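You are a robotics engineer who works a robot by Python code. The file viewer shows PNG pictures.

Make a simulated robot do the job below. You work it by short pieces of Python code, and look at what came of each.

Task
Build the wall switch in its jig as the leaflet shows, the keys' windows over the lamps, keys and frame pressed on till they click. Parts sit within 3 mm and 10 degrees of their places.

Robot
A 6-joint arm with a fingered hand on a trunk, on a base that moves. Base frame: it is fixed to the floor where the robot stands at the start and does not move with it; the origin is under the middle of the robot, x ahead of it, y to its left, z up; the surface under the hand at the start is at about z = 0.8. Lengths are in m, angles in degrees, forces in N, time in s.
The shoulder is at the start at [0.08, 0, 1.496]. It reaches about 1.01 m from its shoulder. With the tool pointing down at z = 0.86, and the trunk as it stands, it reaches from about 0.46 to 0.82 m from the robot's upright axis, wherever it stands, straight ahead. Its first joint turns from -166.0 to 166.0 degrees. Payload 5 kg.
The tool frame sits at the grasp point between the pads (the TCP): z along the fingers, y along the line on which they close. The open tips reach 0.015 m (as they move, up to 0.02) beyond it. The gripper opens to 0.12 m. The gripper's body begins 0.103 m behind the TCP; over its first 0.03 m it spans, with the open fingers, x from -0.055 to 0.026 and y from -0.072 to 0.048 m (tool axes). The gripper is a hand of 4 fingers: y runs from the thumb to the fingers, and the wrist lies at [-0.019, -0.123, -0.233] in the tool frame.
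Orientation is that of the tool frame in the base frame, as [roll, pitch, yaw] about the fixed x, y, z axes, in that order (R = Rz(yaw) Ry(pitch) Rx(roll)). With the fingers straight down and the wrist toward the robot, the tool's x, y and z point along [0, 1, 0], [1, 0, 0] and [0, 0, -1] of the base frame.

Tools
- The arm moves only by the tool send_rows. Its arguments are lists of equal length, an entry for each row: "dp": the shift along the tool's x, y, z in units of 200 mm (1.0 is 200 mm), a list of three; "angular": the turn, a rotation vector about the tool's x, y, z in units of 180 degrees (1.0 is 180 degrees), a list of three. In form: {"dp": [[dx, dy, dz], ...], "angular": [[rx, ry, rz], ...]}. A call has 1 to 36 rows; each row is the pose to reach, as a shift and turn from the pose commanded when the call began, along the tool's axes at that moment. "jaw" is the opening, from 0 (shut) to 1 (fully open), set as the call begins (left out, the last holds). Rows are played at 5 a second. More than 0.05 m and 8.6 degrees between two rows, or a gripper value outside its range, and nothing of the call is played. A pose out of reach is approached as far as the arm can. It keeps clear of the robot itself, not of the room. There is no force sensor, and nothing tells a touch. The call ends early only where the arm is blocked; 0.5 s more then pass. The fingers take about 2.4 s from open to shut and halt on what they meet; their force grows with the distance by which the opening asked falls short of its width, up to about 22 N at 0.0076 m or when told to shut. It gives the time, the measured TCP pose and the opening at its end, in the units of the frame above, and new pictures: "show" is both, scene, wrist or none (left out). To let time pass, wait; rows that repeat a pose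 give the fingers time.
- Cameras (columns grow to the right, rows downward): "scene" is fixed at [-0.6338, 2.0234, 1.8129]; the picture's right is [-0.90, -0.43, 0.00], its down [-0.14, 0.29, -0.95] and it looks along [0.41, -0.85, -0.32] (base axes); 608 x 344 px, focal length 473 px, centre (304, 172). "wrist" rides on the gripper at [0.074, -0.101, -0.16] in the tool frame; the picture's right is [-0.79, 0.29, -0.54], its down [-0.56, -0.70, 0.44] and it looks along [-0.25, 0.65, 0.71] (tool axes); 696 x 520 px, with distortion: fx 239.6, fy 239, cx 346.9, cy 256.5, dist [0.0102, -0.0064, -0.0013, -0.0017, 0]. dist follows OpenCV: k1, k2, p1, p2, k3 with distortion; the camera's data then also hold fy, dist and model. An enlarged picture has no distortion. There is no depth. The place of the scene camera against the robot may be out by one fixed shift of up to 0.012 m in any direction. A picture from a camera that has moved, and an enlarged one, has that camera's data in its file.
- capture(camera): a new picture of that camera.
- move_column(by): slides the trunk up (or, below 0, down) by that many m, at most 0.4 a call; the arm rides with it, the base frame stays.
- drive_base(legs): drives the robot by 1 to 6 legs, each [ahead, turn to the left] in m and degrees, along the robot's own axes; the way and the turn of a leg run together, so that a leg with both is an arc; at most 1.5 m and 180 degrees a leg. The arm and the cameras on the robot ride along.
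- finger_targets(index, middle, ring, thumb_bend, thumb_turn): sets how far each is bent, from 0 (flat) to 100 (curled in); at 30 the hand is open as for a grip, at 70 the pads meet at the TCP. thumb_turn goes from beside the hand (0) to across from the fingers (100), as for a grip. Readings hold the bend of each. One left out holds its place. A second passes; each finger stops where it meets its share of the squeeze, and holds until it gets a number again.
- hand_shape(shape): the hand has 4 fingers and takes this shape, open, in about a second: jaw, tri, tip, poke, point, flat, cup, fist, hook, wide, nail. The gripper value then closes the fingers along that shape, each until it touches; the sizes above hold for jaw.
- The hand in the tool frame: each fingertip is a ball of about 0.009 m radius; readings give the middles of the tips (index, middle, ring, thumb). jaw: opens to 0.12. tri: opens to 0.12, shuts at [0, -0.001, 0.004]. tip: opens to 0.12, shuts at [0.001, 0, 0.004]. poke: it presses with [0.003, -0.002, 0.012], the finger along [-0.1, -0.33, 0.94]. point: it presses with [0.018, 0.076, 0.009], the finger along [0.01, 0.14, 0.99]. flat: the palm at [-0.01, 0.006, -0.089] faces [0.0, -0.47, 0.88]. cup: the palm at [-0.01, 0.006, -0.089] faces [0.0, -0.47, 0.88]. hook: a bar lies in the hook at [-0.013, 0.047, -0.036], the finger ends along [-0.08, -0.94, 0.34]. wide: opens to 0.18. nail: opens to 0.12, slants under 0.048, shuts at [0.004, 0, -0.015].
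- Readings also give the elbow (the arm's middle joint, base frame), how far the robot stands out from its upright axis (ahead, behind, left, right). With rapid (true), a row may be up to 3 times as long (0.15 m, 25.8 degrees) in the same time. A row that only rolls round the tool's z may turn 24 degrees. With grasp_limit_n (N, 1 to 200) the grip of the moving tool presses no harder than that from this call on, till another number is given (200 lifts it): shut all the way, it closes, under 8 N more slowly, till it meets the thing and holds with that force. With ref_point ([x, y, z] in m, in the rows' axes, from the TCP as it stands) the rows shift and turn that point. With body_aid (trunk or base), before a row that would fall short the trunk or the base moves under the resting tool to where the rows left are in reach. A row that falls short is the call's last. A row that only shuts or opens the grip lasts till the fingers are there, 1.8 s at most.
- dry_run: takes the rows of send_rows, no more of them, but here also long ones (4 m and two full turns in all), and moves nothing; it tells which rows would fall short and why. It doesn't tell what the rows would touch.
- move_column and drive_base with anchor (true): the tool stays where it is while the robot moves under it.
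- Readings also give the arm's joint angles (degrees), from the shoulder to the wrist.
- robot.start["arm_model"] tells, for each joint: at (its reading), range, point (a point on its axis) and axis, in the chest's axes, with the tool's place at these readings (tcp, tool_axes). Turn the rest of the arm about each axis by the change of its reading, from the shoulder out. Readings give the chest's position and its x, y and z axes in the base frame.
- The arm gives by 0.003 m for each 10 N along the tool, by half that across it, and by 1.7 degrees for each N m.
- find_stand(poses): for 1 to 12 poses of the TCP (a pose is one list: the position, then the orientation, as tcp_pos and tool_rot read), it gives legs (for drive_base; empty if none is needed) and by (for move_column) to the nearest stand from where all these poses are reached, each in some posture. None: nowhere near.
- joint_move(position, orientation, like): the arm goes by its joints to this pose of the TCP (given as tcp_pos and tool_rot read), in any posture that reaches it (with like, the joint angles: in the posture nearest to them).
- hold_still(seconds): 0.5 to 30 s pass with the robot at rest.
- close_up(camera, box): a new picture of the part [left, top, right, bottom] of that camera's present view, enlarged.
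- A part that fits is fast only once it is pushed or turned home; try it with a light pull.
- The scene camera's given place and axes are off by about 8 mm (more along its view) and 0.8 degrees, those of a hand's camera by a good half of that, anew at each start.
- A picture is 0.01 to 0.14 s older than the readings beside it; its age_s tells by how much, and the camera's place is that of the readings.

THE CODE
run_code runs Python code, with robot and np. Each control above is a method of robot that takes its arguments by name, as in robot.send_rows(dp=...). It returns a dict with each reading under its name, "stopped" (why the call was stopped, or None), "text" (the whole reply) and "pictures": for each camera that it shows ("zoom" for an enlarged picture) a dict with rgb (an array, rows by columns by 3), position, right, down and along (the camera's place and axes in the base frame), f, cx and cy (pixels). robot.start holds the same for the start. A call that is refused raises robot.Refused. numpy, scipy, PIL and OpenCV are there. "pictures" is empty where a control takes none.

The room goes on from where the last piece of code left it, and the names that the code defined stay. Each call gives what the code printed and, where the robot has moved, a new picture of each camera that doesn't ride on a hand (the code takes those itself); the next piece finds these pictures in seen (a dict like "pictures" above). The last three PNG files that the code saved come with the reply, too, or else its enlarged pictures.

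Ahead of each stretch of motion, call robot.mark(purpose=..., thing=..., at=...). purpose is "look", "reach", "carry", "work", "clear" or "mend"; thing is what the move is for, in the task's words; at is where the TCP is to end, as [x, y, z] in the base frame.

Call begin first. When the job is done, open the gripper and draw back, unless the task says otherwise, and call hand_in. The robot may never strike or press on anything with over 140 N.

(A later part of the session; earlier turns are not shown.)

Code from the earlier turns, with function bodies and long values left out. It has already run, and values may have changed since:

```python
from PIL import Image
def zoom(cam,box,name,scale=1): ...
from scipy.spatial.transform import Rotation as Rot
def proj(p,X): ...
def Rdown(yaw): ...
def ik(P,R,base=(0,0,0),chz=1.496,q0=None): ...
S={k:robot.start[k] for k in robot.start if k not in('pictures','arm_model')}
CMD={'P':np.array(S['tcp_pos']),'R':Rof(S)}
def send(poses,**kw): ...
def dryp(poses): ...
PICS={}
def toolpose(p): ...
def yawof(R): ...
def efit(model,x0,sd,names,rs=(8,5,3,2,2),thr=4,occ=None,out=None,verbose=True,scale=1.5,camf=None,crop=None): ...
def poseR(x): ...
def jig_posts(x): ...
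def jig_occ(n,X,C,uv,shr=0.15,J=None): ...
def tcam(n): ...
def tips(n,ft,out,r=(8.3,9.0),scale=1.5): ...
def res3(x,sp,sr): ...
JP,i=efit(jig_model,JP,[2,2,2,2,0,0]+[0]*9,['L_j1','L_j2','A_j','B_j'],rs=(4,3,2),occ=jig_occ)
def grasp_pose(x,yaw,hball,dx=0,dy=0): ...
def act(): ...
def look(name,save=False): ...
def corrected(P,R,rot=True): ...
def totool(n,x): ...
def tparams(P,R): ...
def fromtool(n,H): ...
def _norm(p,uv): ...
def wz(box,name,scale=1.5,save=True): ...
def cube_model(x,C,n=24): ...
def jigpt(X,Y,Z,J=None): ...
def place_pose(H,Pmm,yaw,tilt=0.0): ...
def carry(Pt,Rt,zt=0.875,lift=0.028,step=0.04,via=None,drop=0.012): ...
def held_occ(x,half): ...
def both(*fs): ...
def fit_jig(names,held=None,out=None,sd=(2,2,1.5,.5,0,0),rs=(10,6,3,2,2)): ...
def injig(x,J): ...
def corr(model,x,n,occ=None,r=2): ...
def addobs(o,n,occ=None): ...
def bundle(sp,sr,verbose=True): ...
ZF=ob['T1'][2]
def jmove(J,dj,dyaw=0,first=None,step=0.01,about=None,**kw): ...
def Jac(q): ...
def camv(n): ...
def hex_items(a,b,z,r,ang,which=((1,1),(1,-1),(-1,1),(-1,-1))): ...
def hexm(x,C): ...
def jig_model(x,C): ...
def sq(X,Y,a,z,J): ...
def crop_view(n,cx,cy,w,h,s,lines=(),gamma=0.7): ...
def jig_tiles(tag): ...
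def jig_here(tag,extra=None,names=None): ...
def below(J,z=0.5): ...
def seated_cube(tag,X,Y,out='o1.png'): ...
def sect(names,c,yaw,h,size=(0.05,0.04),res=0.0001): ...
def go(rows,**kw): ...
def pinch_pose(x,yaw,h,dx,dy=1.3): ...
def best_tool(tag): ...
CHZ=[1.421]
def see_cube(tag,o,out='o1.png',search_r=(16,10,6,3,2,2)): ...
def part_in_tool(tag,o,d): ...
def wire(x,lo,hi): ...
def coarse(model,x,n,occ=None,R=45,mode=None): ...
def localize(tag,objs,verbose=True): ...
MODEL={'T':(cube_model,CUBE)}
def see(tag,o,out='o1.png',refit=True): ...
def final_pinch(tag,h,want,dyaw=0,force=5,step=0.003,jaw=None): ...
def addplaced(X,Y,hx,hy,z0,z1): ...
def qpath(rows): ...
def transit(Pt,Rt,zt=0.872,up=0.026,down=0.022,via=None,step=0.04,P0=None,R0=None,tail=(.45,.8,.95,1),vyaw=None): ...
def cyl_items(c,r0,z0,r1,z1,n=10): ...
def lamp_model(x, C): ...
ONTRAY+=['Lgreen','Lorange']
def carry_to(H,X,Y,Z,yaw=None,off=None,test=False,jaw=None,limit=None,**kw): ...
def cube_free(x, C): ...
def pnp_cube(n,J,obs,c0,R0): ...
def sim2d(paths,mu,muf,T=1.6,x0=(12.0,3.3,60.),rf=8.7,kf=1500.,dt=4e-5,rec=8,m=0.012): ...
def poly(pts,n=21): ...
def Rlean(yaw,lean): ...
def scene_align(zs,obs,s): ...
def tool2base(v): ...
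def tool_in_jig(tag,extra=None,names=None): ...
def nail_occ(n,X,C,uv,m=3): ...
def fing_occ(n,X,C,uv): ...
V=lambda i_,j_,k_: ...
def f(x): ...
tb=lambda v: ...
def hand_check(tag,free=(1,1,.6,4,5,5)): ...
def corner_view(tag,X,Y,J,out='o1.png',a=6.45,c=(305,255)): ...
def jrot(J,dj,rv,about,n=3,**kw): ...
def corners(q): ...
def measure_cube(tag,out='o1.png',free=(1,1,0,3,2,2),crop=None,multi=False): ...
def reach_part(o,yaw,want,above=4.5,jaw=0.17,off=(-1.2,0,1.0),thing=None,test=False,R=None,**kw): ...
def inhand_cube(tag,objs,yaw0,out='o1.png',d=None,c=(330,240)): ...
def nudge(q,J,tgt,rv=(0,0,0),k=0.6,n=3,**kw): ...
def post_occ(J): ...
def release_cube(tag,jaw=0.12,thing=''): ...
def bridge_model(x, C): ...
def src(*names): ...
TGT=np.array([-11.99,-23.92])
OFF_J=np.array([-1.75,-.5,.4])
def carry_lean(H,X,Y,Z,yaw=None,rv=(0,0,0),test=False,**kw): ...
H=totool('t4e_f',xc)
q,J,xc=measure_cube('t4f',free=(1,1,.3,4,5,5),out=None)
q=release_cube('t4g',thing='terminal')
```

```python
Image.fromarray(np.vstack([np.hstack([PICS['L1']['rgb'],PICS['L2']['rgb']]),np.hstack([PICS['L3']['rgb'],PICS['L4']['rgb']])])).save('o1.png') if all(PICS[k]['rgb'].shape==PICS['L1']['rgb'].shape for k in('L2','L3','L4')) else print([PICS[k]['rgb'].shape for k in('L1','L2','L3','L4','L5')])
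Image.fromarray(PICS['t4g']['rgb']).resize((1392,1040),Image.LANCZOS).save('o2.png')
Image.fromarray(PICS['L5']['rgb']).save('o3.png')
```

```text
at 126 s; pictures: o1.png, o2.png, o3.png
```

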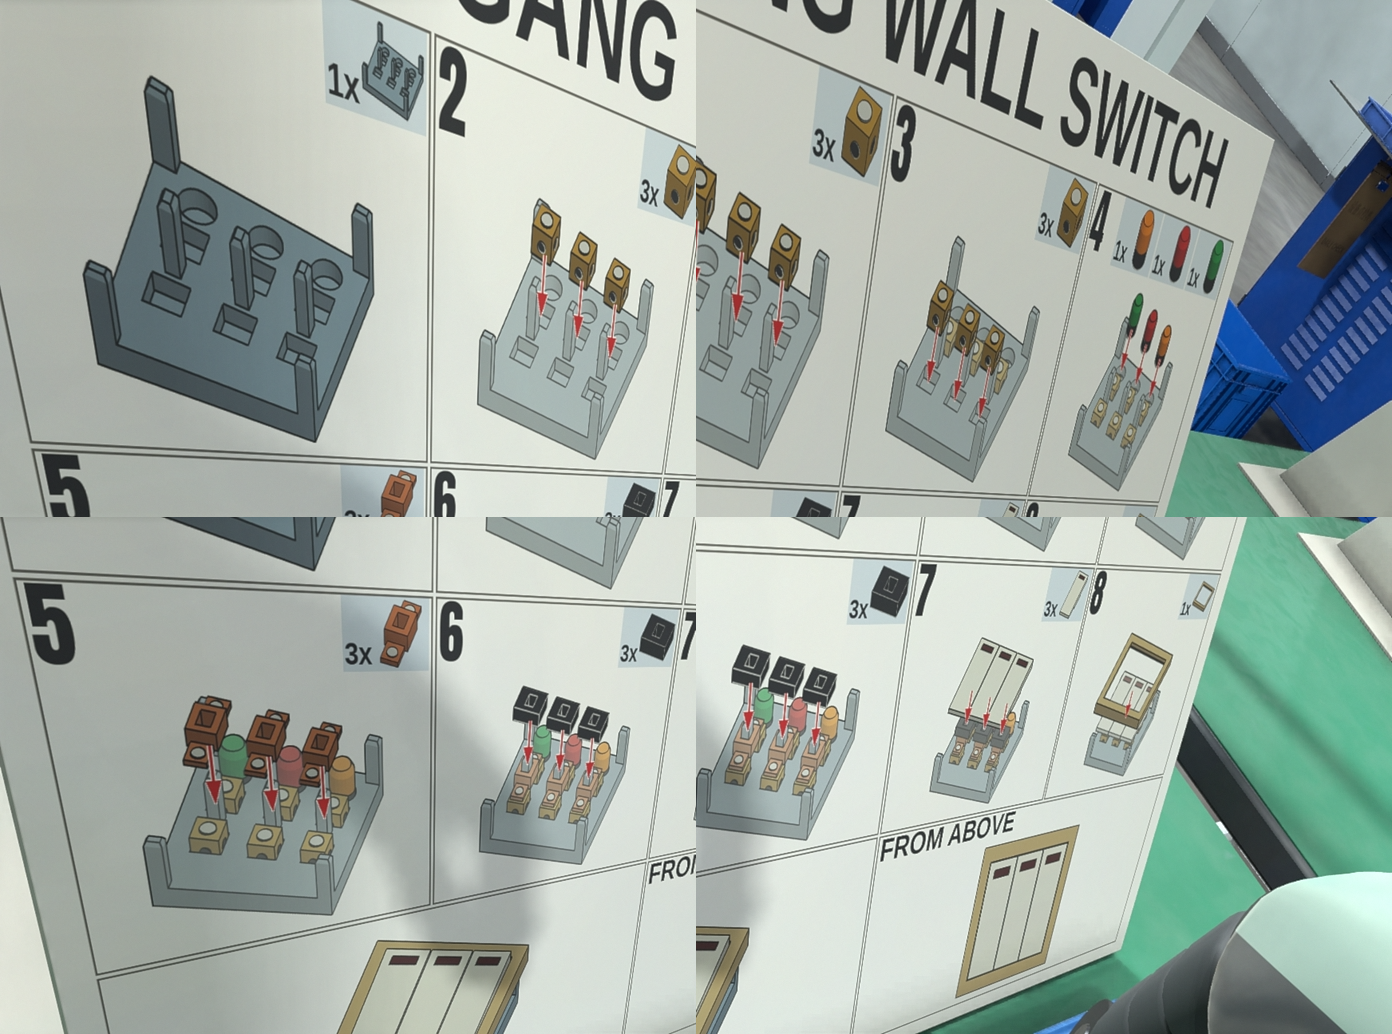

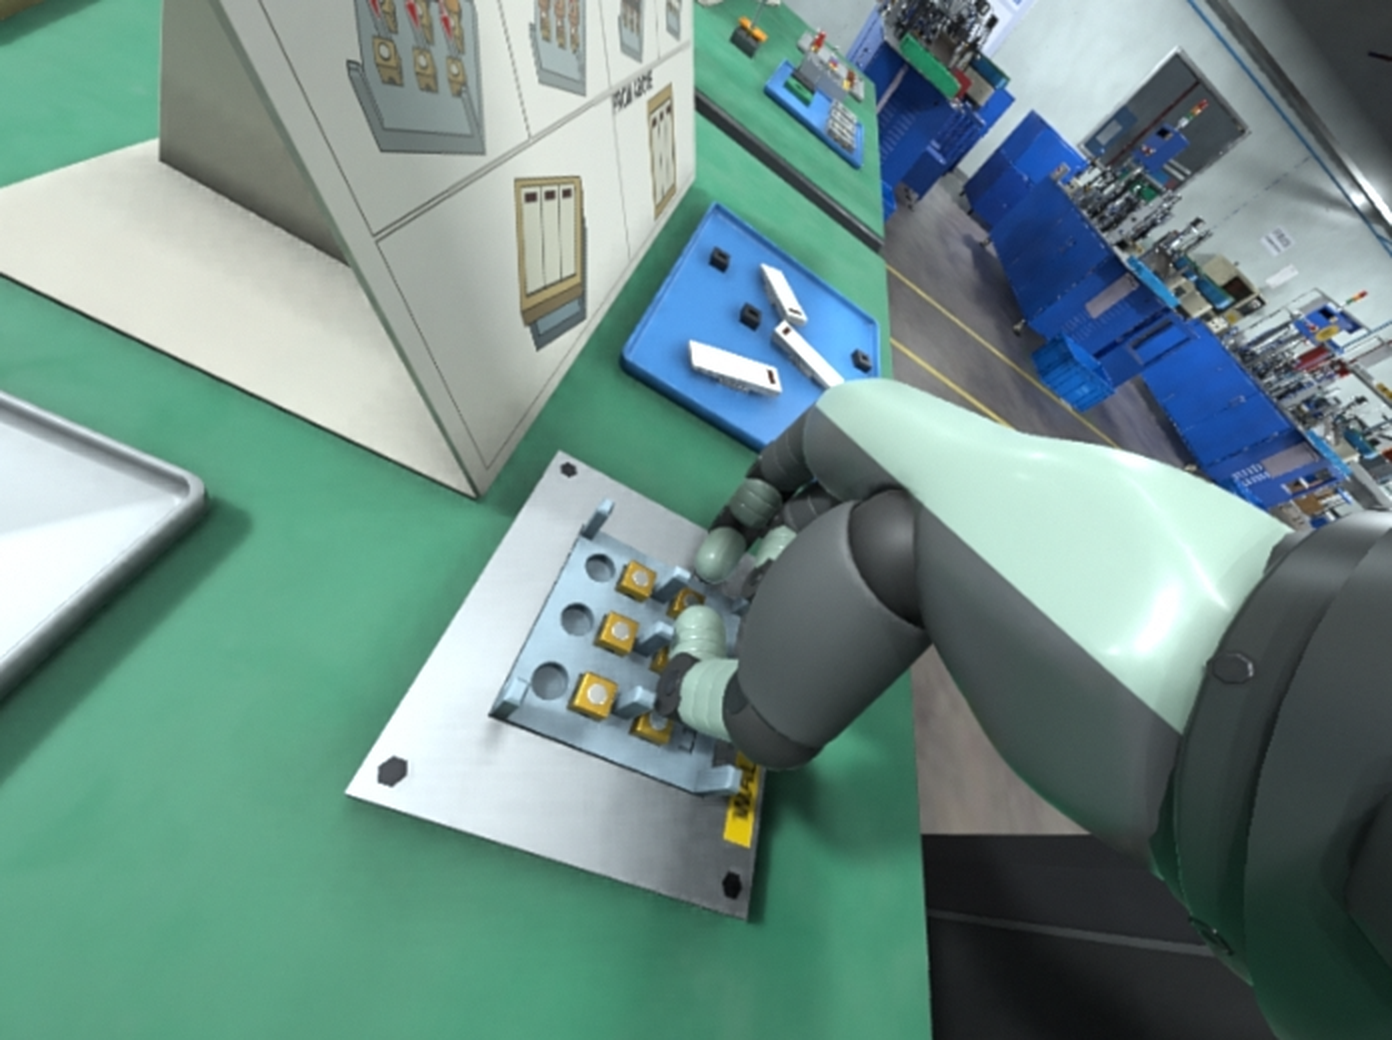

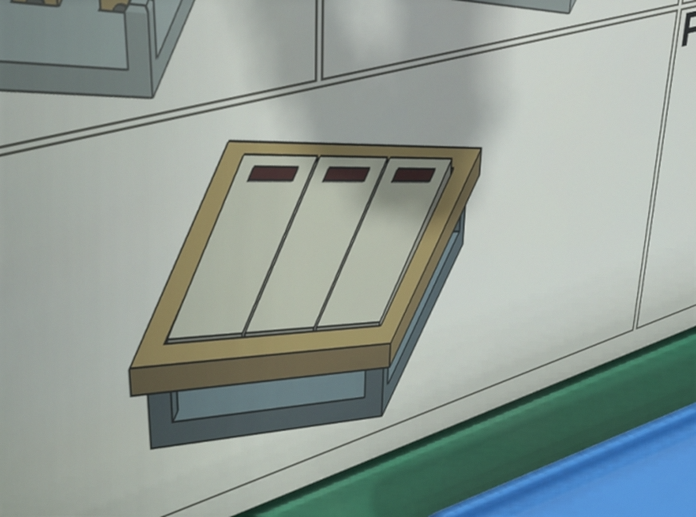

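```python
wz([330,95,446,182],'t4g_k1',save=False);wz([330,140,446,227],'t4g_k2',save=False)
Image.fromarray(np.hstack([PICS['t4g_k1']['rgb'],PICS['t4g_k2']['rgb']])).save('o1.png')
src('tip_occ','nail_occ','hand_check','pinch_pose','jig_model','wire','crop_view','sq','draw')
J,ij=jig_here('t4g')
items=[]
for z,col in((0,(255,0,0)),(-5,(0,255,0)),(-6,(255,255,0)),(-7,(0,0,255))):
    a=np.linspace(0,2*np.pi,40);items.append((np.array([jigpt(26.964+6.42*np.cos(t),-23.92+6.42*np.sin(t),z,J) for t in a]),col))
Image.fromarray(crop_view('t4g_f',65,130,130,120,6,items)).save('o2.png')
Image.fromarray(np.hstack([PICS['AW_Lgreen']['rgb'],PICS['AQ_f']['rgb']])).save('o3.png')
```

```text
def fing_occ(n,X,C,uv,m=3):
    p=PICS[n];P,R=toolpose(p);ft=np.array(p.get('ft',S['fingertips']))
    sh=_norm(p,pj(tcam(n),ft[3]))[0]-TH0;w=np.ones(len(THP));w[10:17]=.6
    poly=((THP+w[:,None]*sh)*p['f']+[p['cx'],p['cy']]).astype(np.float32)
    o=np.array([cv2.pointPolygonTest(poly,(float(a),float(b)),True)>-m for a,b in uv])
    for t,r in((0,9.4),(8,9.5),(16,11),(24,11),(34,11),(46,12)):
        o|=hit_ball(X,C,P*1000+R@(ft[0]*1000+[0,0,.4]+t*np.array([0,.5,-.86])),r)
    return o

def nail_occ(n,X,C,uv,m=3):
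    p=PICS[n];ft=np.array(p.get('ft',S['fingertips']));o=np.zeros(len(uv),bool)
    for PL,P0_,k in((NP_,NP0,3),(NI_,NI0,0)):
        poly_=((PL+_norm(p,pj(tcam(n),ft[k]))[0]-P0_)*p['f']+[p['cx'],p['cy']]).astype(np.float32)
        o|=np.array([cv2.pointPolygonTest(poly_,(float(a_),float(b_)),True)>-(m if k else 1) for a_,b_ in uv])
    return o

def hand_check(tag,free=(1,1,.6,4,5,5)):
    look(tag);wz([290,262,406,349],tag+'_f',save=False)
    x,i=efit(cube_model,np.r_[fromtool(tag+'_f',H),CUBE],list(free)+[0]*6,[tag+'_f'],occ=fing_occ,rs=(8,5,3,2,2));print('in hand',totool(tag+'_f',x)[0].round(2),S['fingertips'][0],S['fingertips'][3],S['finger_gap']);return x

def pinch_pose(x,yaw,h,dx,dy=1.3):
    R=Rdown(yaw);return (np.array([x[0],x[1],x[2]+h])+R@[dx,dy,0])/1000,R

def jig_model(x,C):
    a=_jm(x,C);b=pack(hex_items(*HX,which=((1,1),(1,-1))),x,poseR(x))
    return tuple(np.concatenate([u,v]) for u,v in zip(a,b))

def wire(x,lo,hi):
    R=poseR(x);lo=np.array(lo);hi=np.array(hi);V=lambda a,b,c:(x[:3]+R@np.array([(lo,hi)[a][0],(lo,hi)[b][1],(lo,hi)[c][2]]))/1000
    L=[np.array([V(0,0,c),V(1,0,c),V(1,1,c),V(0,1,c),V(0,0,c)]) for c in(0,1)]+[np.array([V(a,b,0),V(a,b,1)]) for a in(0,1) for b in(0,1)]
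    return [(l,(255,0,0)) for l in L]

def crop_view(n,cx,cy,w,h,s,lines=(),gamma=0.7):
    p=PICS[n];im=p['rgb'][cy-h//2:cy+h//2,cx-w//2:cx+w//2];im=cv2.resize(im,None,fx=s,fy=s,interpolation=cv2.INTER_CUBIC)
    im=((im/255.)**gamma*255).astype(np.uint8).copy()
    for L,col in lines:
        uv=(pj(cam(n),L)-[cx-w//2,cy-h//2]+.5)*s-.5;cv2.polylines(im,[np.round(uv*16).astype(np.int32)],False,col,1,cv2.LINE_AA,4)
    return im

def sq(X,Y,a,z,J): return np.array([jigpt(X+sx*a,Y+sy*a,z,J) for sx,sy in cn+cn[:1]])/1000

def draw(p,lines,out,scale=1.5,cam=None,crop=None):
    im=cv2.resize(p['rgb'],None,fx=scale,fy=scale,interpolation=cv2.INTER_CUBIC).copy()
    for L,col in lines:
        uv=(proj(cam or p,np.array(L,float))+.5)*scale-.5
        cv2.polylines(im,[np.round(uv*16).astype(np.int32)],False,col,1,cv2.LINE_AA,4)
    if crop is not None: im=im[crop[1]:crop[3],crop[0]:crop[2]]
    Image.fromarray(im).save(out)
at 126 s; pictures: o1.png, o2.png, o3.png
```

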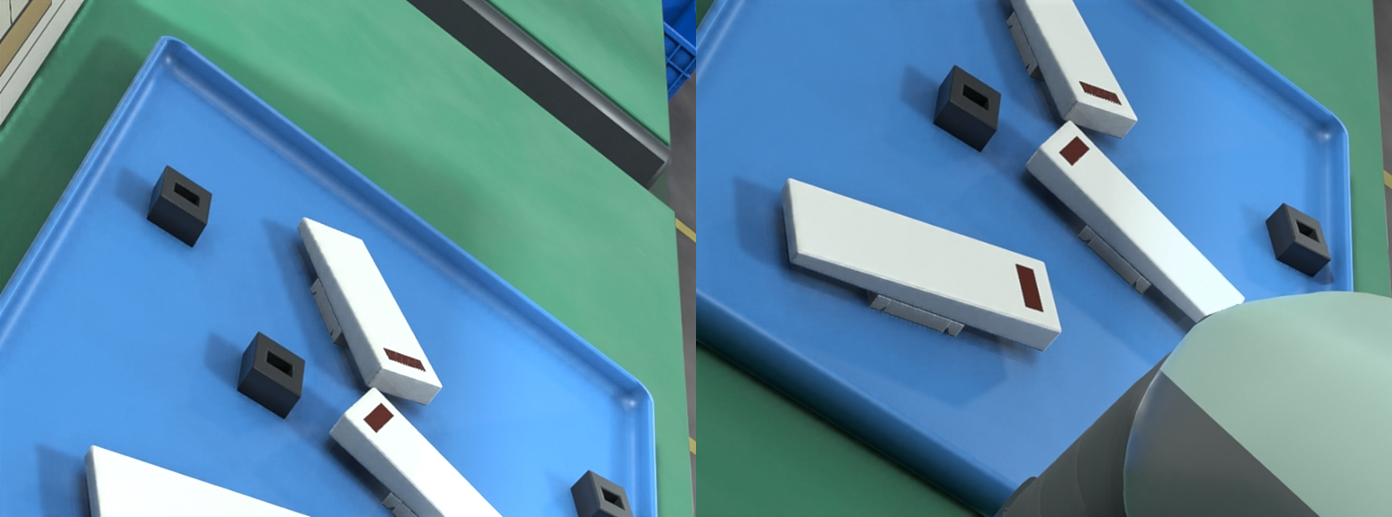

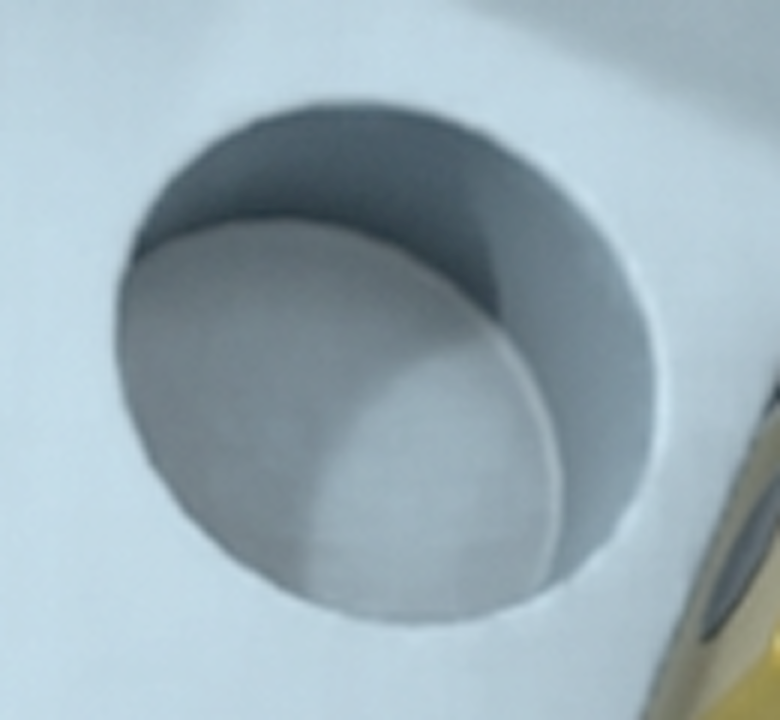

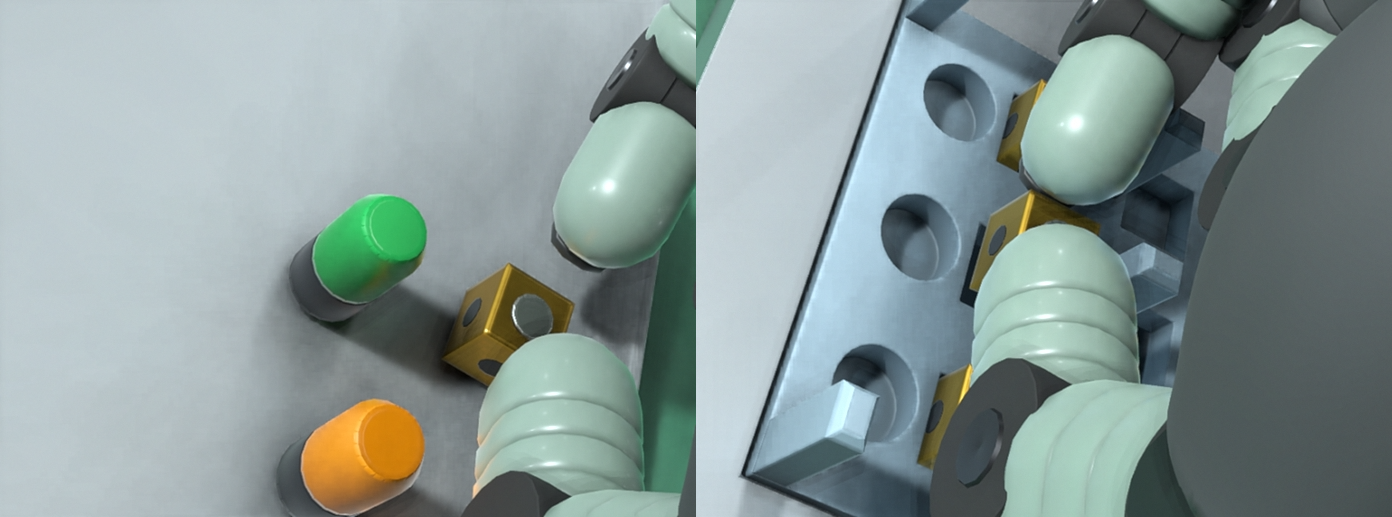

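```python
items=[(a/1000,c) for a,c in items]
Image.fromarray(crop_view('t4g_f',65,130,130,120,5,items)).save('o2.png')
sc=seen['scene'];u=proj(sc,np.array([S['tcp_pos']]))[0];print(u)
z=zoom('scene',[u[0]-30,u[1]-26,u[0]+30,u[1]+8],'o1.png',2)
Image.fromarray(np.vstack([np.hstack([PICS['F_f']['rgb'],PICS['AE_f']['rgb']]),np.hstack([PICS['F']['rgb'],PICS['t4g']['rgb']])])).save('o3.png')
print(PICS['AE_f'].get('ft'),PICS['F_f'].get('ft'))
import os;print(sorted(os.listdir('.')))
```

```text
[310.3999 199.0685]
[[0.0024, 0.0132, 0.006], [-0.0115, -0.0032, -0.0599], [-0.0329, -0.0082, -0.0694], [0.0017, -0.015, 0.0043]] [[0.0019, 0.0135, 0.0051], [-0.0105, -0.0028, -0.0664], [-0.0334, -0.0063, -0.077], [0.0007, -0.0132, 0.0038]]
['.link', '.mark', '.new', '.shown', 'A.png', 'AG_f.png', 'AH_f.png', 'AI_f.png', 'AJ_f.png', 'AK_f.png', 'AL.png', 'AL_f.png', 'AM_f.png', 'AR_f.png', 'A_a.png', 'A_b.png', 'A_f.png', 'A_j.png', 'B.png', 'B_a.png', 'B_b.png', 'B_c.png', 'B_f.png', 'B_j.png', 'C.png', 'C_f.png', 'D_f.png', 'E.png', 'E_f.png', 'E_j.png', 'F_j2.png', 'J1.png', 'K_f.png', 'L.png', 'L1.png', 'L2.png', 'L3.png', 'L4.png', 'L5.png', 'L_b.png', 'L_j1.png', 'L_j2.png', 'L_k.png', 'L_nail.png', 'L_t.png', 'N_f.png', 'S_f.png', 'a1.png', 'a2.png', 'a3.png', 'now.json', 'o.png', 'o1.png', 'o2.png', 'o3.png', 'o_B2.png', 'o_B3.png', 'o_green.png', 'o_orange.png', 'pics', 'printed.txt', 's_a.png', 's_b.png', 's_d.png', 'tj.png', 'tv.png', 'w0.png', 'z0.png', 'z1.png', 'z2.png', 'z3.png']
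at 126 s; pictures: o2.png, o1.png, o3.png
```

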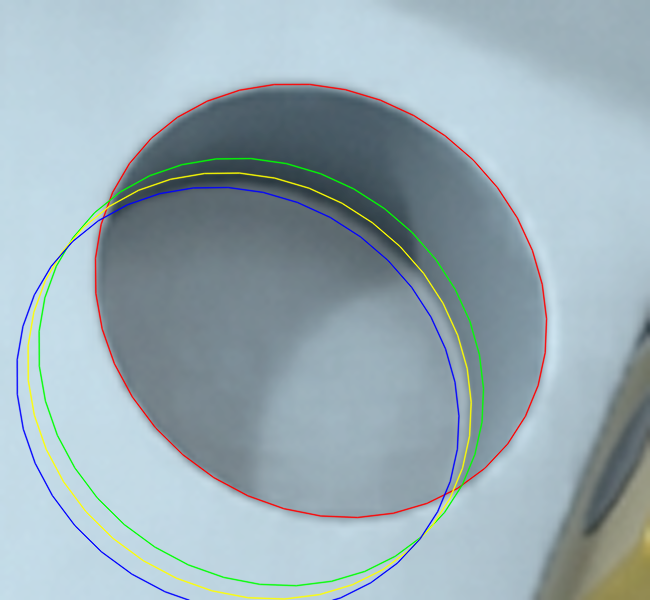

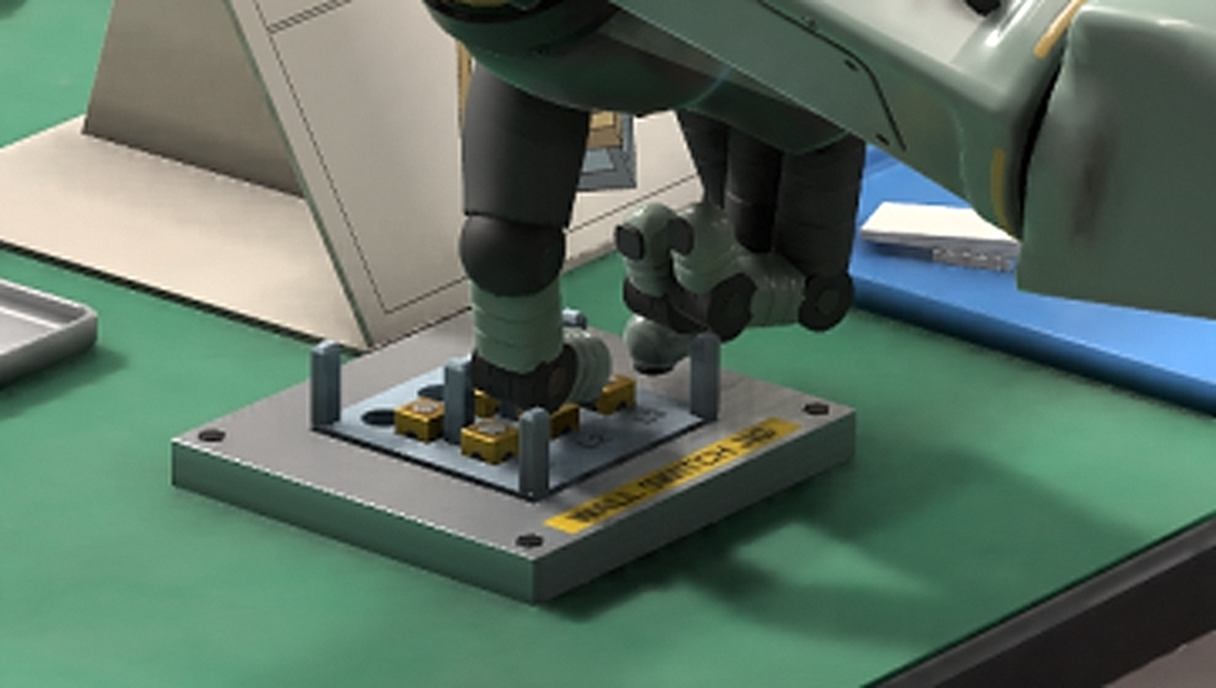

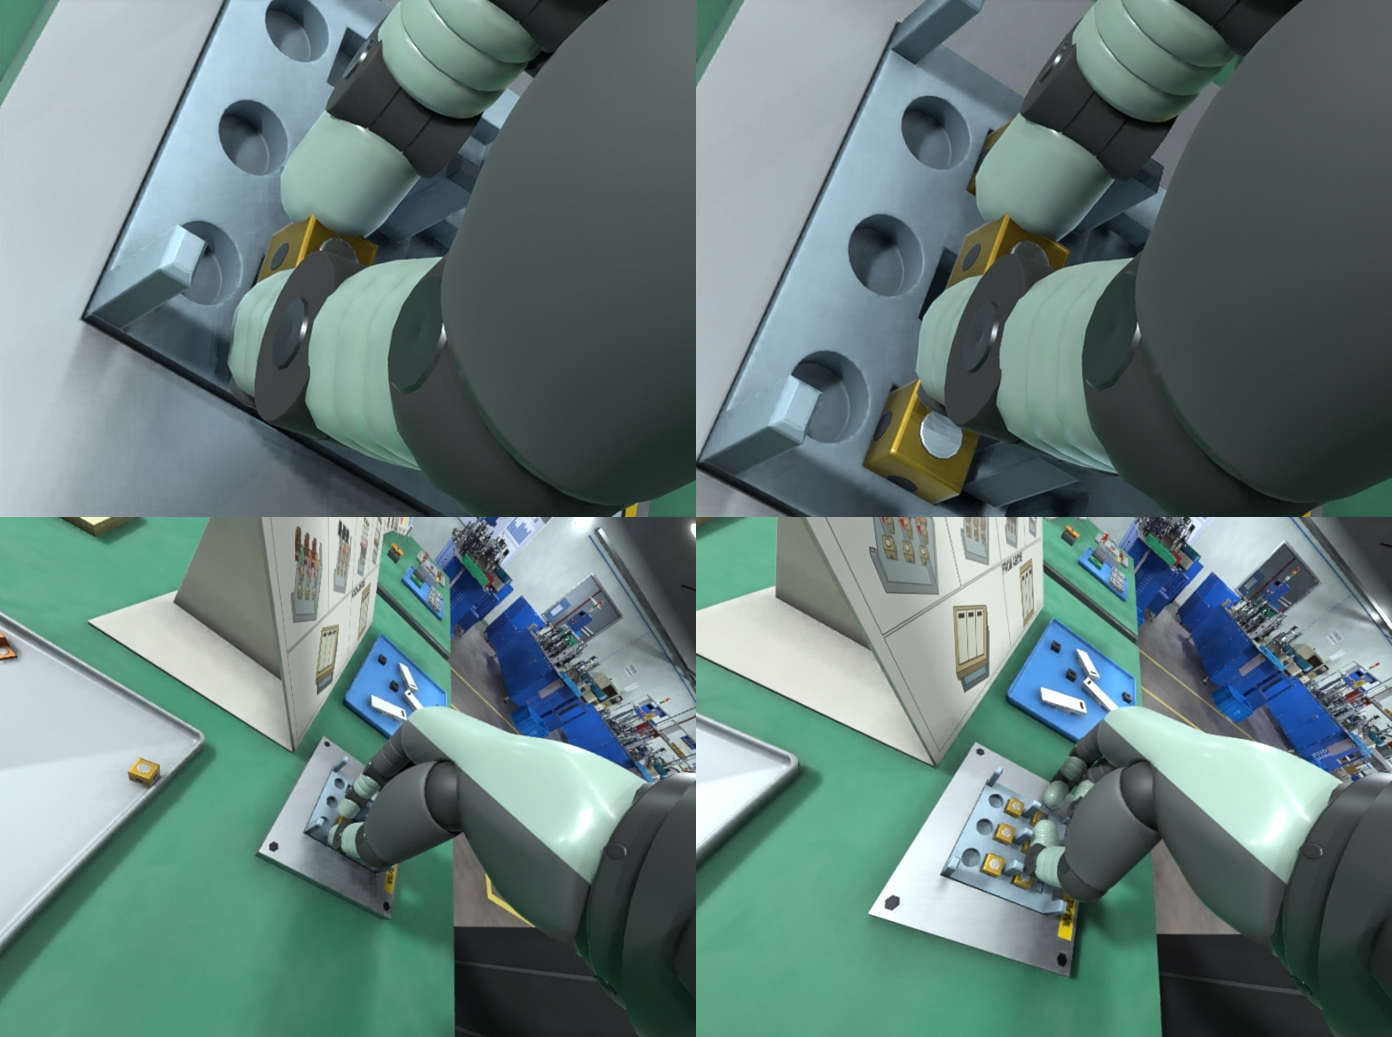

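```python
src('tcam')
def ray_tool(n,u,v):
    c=tcam(n);d=c['along']+c['right']*(u-c['cx'])/c['f']+c['down']*(v-c['cy'])/c['f'];return c['position']*1000,d
def on_x(n,u,v,x):
    o,d=ray_tool(n,u,v);return o+d*(x-o[0])/d[0]
for x_ in(10,12,14):
    print(x_,'tip thumb knuckle',on_x('F_f',290,332,x_).round(1),'idx',on_x('F_f',355,68,x_).round(1),'| nail thumb',on_x('AQ_f',285,436,x_).round(1),'idx',on_x('AQ_f',400,2,x_).round(1))
print(PICS['AQ_f']['ft'])
Image.fromarray(np.hstack([crop_view('F',352,312,110,110,6),crop_view('t4g',352,312,110,110,6)])).save('o1.png')
Image.fromarray(np.hstack([PICS['C_f']['rgb'],PICS['B_f']['rgb']])).save('o2.png');print(PICS['C_f'].get('ft'),PICS['B_f'].get('ft'))
print(sorted(os.listdir('pics'))[:20],len(os.listdir('pics')))
```

```text
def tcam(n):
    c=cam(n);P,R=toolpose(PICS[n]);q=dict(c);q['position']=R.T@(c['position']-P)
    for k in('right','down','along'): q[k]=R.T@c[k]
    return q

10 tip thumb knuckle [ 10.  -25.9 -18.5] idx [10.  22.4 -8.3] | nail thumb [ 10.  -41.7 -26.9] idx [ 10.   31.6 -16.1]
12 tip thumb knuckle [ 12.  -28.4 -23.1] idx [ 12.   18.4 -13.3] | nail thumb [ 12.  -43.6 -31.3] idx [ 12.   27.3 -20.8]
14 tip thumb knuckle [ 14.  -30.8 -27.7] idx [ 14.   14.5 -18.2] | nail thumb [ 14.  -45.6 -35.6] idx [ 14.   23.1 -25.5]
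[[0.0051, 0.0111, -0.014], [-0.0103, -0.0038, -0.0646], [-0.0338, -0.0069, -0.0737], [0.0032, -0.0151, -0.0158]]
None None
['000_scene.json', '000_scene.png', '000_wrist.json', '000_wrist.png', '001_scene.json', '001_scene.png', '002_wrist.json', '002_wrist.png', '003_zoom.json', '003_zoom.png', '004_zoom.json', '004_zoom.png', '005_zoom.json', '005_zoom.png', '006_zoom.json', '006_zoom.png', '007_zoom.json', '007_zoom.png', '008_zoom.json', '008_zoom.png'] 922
at 126 s; pictures: o1.png, o2.png
```

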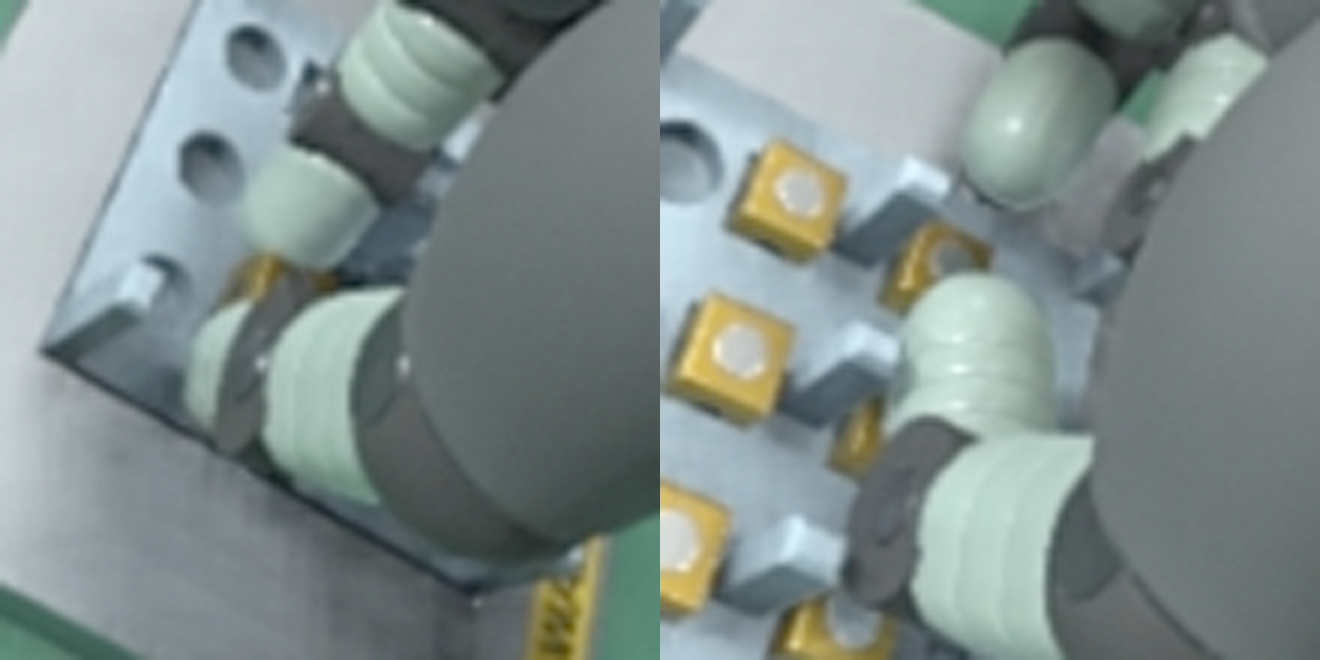

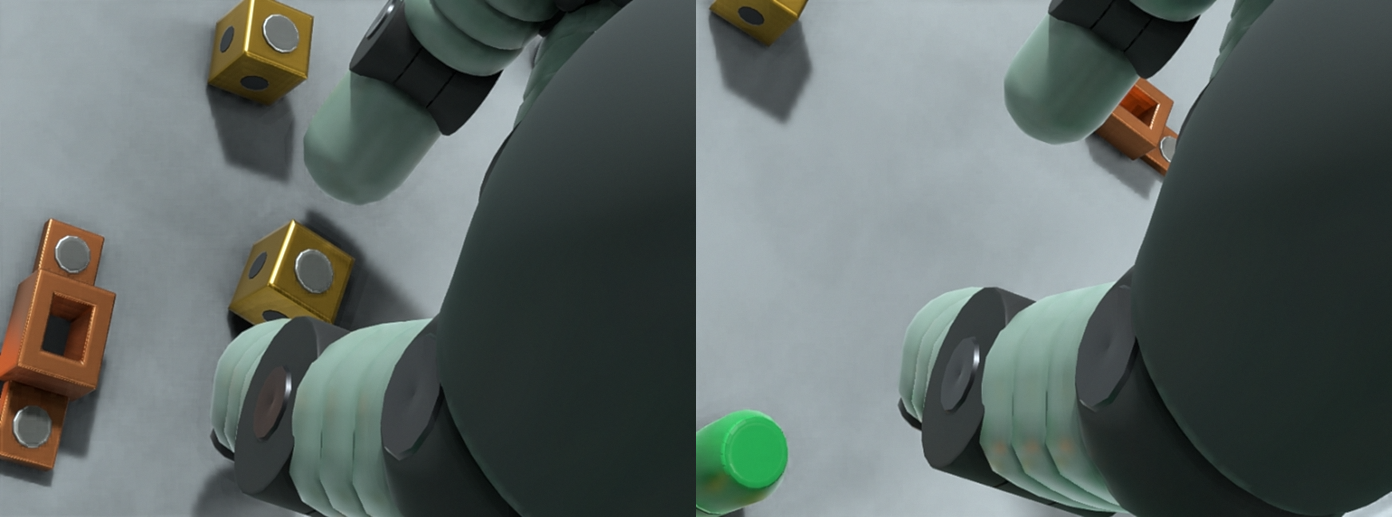

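```python
WL=np.array([6.3,-3.4,8.0])
ONTRAY[:]=['Lgreen','Lorange','B1','B2','Lred','B3']
r=reach_part('Lgreen',-48,WL,above=6,jaw=0.13,thing='green lamp',up=0.03,zt=(.855,.85),off=(-1.0,0.8,0.8))
h=see('lga','Lgreen')
```

```text
actual [ 0.6506 -0.044   0.8192] yaw -47.86 tilt [-0.01 -0.28] | off cmd mm [ 0.42  0.94 -0.73] [-0.28  0.01  0.14] gap 0.0142
localize [('Lorange', [-0.21, 0.44]), ('B1', [-0.67, 0.58])] d [ 0.2  -0.01  0.77] sd [0.16 0.28 0.39] res [-0.07 -0.02  0.07  0.02] seen-cmd [0.62 0.93 0.04]
Lgreen n 71 inl 0.82 moved [-0.01  0.02  0.    0.  ]
part in tool [ 5.07 -4.44 13.21] yaw diff 47.9 fing [0.0043, 0.0175, -0.0137] [0.0023, -0.0171, -0.0155]
at 129 s; pictures: scene, o1.png
```

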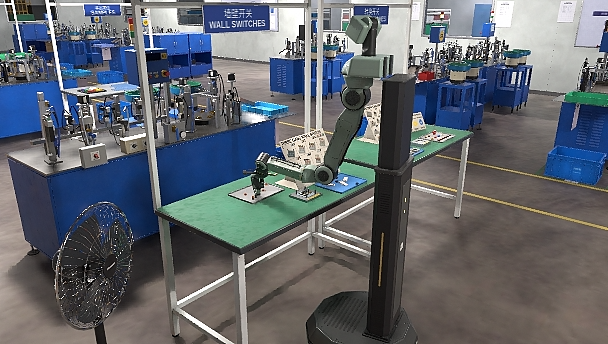

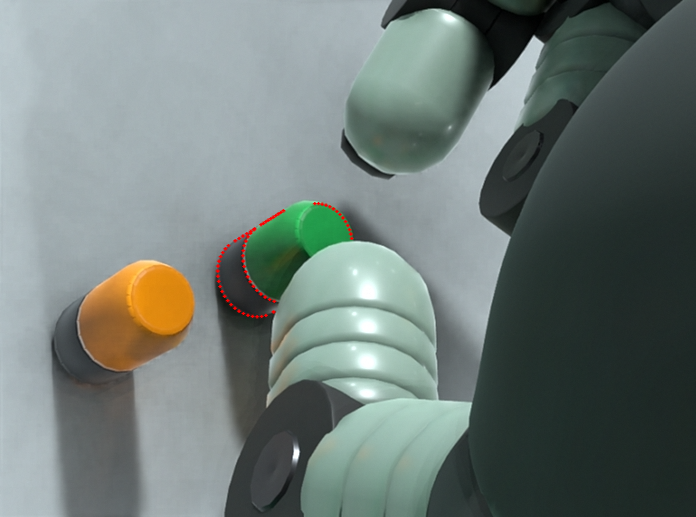

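```python
Image.fromarray(crop_view('lga_f',370,155,90,80,10,gamma=.6)).save('o1.png')
def on_z(n,u,v,z):
    o,d=ray_tool(n,u,v);return o+d*(z-o[2])/d[2]
for uv in((343,131),(341,146),(352,163),(375,176),(388,179),(395,175)): print(uv,on_z('lga_f',*uv,-7.5).round(1))
sc=seen['scene'];u=proj(sc,np.array([S['tcp_pos']]))[0];print(u)
z=zoom('scene',[u[0]-17,u[1]-14,u[0]+17,u[1]+6],'o2.png',2)
```

```text
(343, 131) [ 8.  12.1 -7.5]
(341, 146) [ 7.5  9.6 -7.5]
(352, 163) [ 4.9  8.2 -7.5]
(375, 176) [ 0.8  8.5 -7.5]
(388, 179) [-1.4  9.3 -7.5]
(395, 175) [-2.2 10.6 -7.5]
[255.8951 201.0098]
at 129 s; pictures: o1.png, o2.png
```

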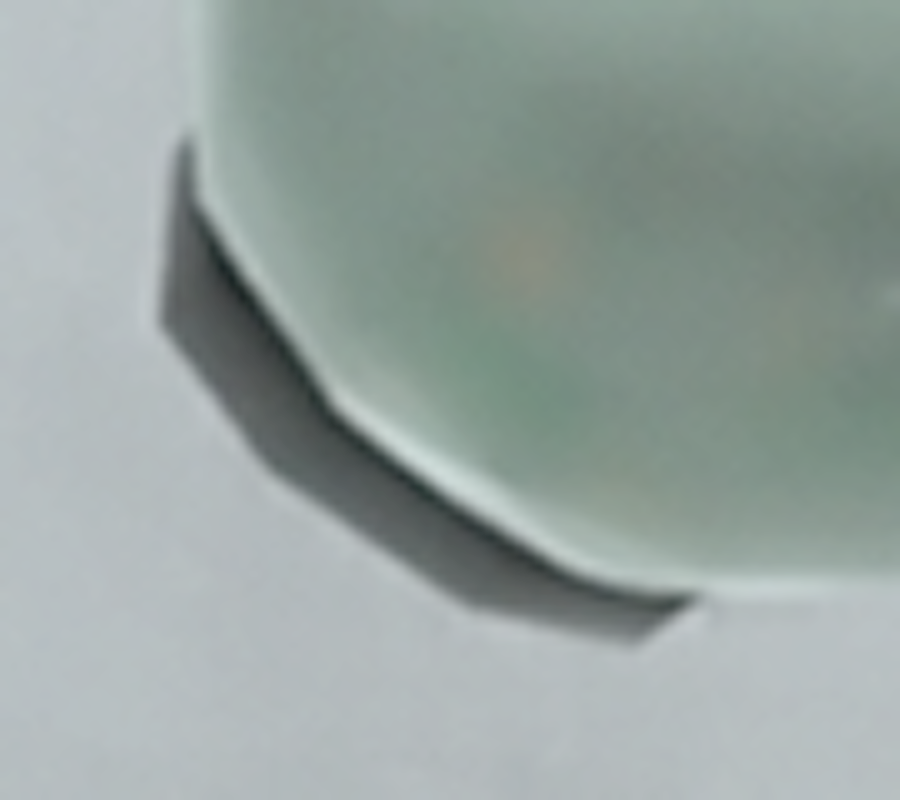

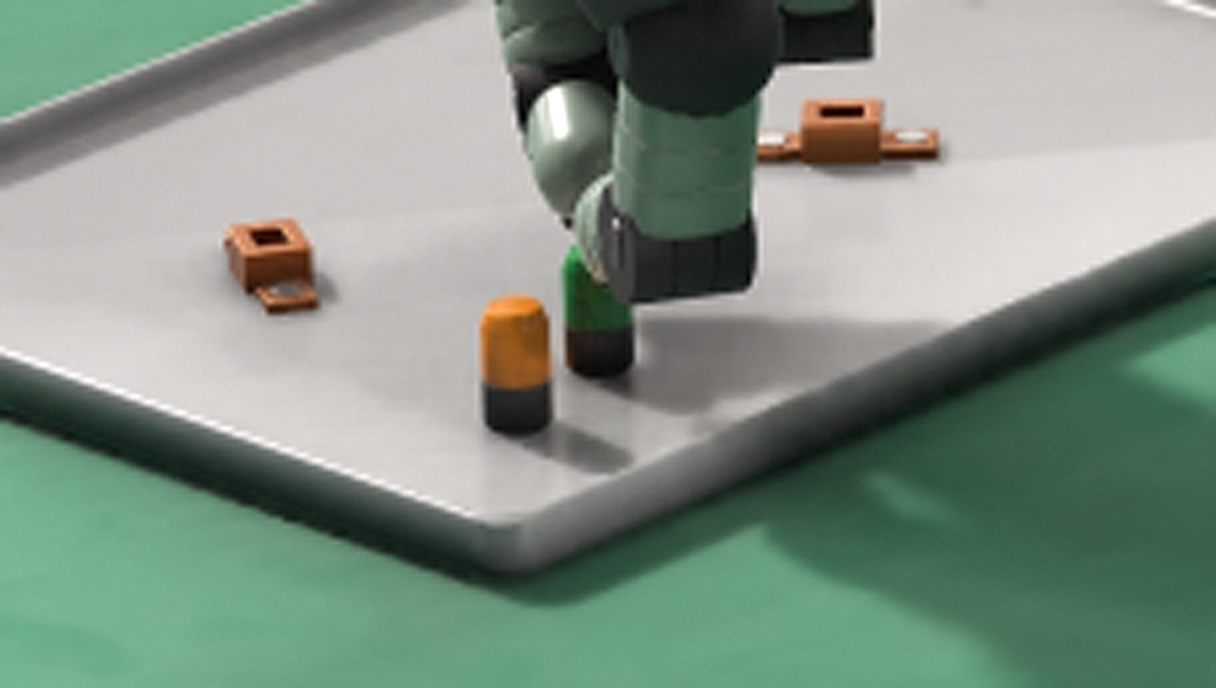

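```python
WL=np.array([3.5,-3.4,8.0])
final_pinch('lga',h,WL,force=4)
ONTRAY.remove('Lgreen')
def inhand(tag,kind,want,yaw0,objs=None,d=None,free=(1,1,0,0,3,3),out='o1.png',crop=40,z=None):
    model,ex=MODEL[kind];look(tag);d=localize(tag,ONTRAY if objs is None else objs) if d is None else d
    wz([290,262,406,349],tag+'_f',save=False);P,R=toolpose(PICS[tag])
    x0=np.r_[P*1000+R@want,yaw0,0,0,ex];x0[2]=(ZF if z is None else z)-d[2];x0=coarse(model,x0,tag+'_f',fing_occ,R=18)
    x,i=efit(model,x0,list(free)+[0]*len(ex),[tag+'_f'],occ=fing_occ,rs=(6,4,3,2,2),out=out,scale=3,crop=crop)
    H=totool(tag+'_f',x);print('H',H[0].round(2),'yaw in hand %.1f'%(x[3]-yawof(R)),'up in tool',(H[1][:,2]*57.3).round(1)[:2]);return H
H=inhand('lgb','L',WL,0)
```

```text
part in tool [ 5.07 -4.44 13.21] want [ 3.5 -3.4  8. ]
down: tcp-cmd [-0.9  0.9 -0.4] [0.0043, 0.0175, -0.0137] [0.0023, -0.0171, -0.0155]
pinched 0.0044 [0.005, 0.0102, -0.0138] [0.0031, -0.015, -0.0171]
actual [ 0.6509 -0.043   0.8153] yaw -47.89 tilt [-0.02 -0.19] | off cmd mm [0.23 0.06 0.57] [-0.19  0.02  0.11] gap 0.0044
localize [('Lorange', [-0.46, -0.72]), ('B1', [-0.67, -0.65])] d [0.45 0.92 0.35] sd [0.16 0.28 0.38] res [-0.03  0.    0.03  0.  ] seen-cmd [0.68 0.99 0.93]
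fit [651.52 -37.91 806.38   0.     0.23  -0.62   5.95   7.62   5.97  16.     4.86  19.74] n 51/52 inl 0.92 med 0.22 sd [0.05 0.06 0.   0.   0.42 0.31 0.   0.   0.   0.   0.   0.  ]
H [ 3.93 -3.35  8.9 ] yaw in hand 47.9 up in tool [-0.8 -0.1]
at 131 s; pictures: scene, o1.png
```

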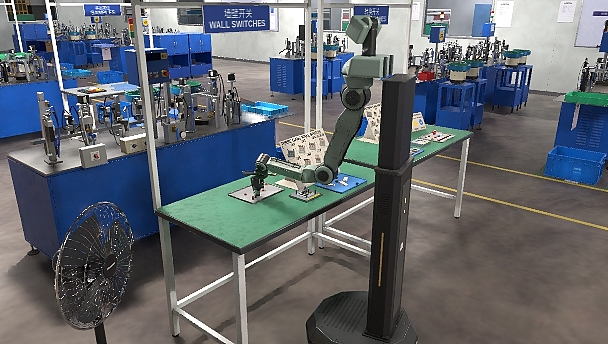

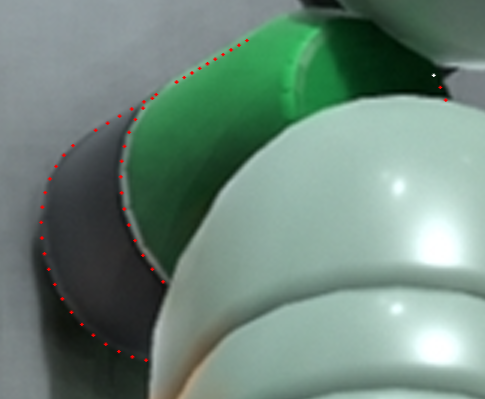

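```python
def lift_check(tag,kind,thing,at,free=(1,1,.3,0,4,4),zs=(.004,.011,.020),out='o1.png'):
    model,ex=MODEL[kind];robot.mark(purpose='carry',thing=thing,at=list(at))
    P0=CMD['P'].copy();R0=CMD['R'].copy();send([(P0+[0,0,z],R0) for z in zs])
    look(tag);wz([290,262,406,349],tag+'_f',save=False)
    x,i=efit(model,np.r_[fromtool(tag+'_f',H),ex],list(free)+[0]*len(ex),[tag+'_f'],occ=fing_occ,rs=(7,4,3,2,2),out=out,scale=3,crop=40)
    h=totool(tag+'_f',x);print(h[0].round(2),'up in tool',(h[1][:,2]*57.3).round(1)[:2],S['fingertips'][0],S['fingertips'][3],S['finger_gap']);return h
TGT=np.array([26.964,23.92])
H=lift_check('lgc','L','green lamp',(jigpt(*TGT,6)/1000))
def carry_tool(H,X,Y,Z,tyaw,rv=(0,0,0),test=False,**kw):
    Rt=Rot.from_rotvec(poseR(JP)@np.radians(rv)).as_matrix()@Rdown(tyaw-.15);Pt=(jigpt(X,Y,Z)-Rt@H[0])/1000
    kw.setdefault('tail',(.25,.6,.85,.96,1));kw.setdefault('down',(31-Z)/1000);kw.setdefault('up',0)
    rows=transit(Pt-OFF_J/1000,Rt,**kw)
    if test: print(np.c_[[a for a,b in rows],[yawof(b) for a,b in rows],qpath(rows)].round(3));print(dryp(rows));return
    return go(rows)
carry_tool(H,*TGT,4,-84,zt=(.845,.86),test=True)
for yw in(-112,-125,-130): print(yw,ik(jigpt(27,-24,6)/1000,Rdown(yw),chz=CHZ[0],q0=S['joint angles'])[:2],ik(jigpt(27,-24,40)/1000,Rdown(yw),chz=CHZ[0],q0=S['joint angles'])[:2])
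```

```text
actual [ 0.6495 -0.0415  0.836 ] yaw -47.81 tilt [ 0.03 -0.31] | off cmd mm [-1.14  1.54  1.26] [-0.31 -0.03  0.19] gap 0.0043
fit [650.17 -36.47 827.06   0.08  -0.13  -0.62   5.95   7.62   5.97  16.     4.86  19.74] n 51/52 inl 0.94 med 0.19 sd [0.05 0.19 0.29 0.   0.41 0.29 0.   0.   0.   0.   0.   0.  ]
[ 3.94 -3.33  8.9 ] up in tool [-0.6 -0.3] [0.005, 0.0102, -0.0138] [0.0031, -0.015, -0.0171] 0.0043
[[  0.633  -0.054   0.843 -51.072  -3.607  11.971  92.085 -29.74  -81.745  53.105   0.   ]
 [  0.599  -0.076   0.849 -57.2    -2.251   8.678  97.579 -31.296 -85.98   55.971   0.   ]
 [  0.565  -0.097   0.854 -63.487  -0.546   5.51  102.389 -32.75  -89.695  58.816   0.   ]
 [  0.53   -0.119   0.858 -69.774   1.58    2.461 106.633 -34.012 -92.864  61.453   0.   ]
 [  0.496  -0.141   0.86  -76.061   4.171  -0.443 110.273 -35.067 -95.447  63.913   0.   ]
 [  0.461  -0.163   0.859 -81.947   7.316  -3.292 113.301 -35.782 -97.085  65.921   0.   ]
 [  0.446  -0.173   0.857 -84.15    8.976  -4.693 114.349 -35.889 -97.099  66.546   0.   ]
 [  0.446  -0.173   0.85  -84.15    8.976  -4.904 113.404 -35.81  -96.162  67.228   0.   ]
 [  0.446  -0.173   0.841 -84.15    8.976  -5.166 112.055 -35.719 -94.854  68.174   0.   ]
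 [  0.446  -0.173   0.834 -84.15    8.976  -5.329 111.071 -35.668 -93.923  68.845   0.   ]
 [  0.446  -0.173   0.831 -84.15    8.976  -5.395 110.634 -35.649 -93.514  69.139   0.   ]
 [  0.446  -0.173   0.83  -84.15    8.976  -5.418 110.474 -35.642 -93.365  69.246   0.   ]]
every row is in reach
fingertips at the last pose, as now bent (base frame): [[0.451, -0.181, 0.845], [0.434, -0.169, 0.896], [0.412, -0.168, 0.905], [0.447, -0.158, 0.848]]
-112 (array([  13.9008,    2.4139,    0.    ,  100.8969,  -38.1796, -105.4461,   88.2671]), np.float64(3.317415122525494e-13)) (array([  13.9004,    3.2118,    0.    ,  105.7394,  -39.3042, -109.8471,   84.5637]), np.float64(3.3173166918069084e-13))
-125 (array([  14.2735,    6.3274,    0.    ,   96.183 ,  -37.5003, -112.388 ,   99.0529]), np.float64(3.4558973715791734e-13)) (array([  14.5496,    6.3876,    0.    ,  101.0604,  -38.8715, -115.    ,   95.4466]), np.float64(8.118180512391719))
-130 (array([  14.626 ,    7.8056,    0.    ,   94.3207,  -36.809 , -114.8256,  103.2549]), np.float64(1.1267276328826543e-10)) (array([  15.2567,    6.93  ,    0.    ,   99.2356,  -38.0663, -115.    ,   99.8959]), np.float64(19.70753321735169))
at 132 s; pictures: scene, o1.png
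```

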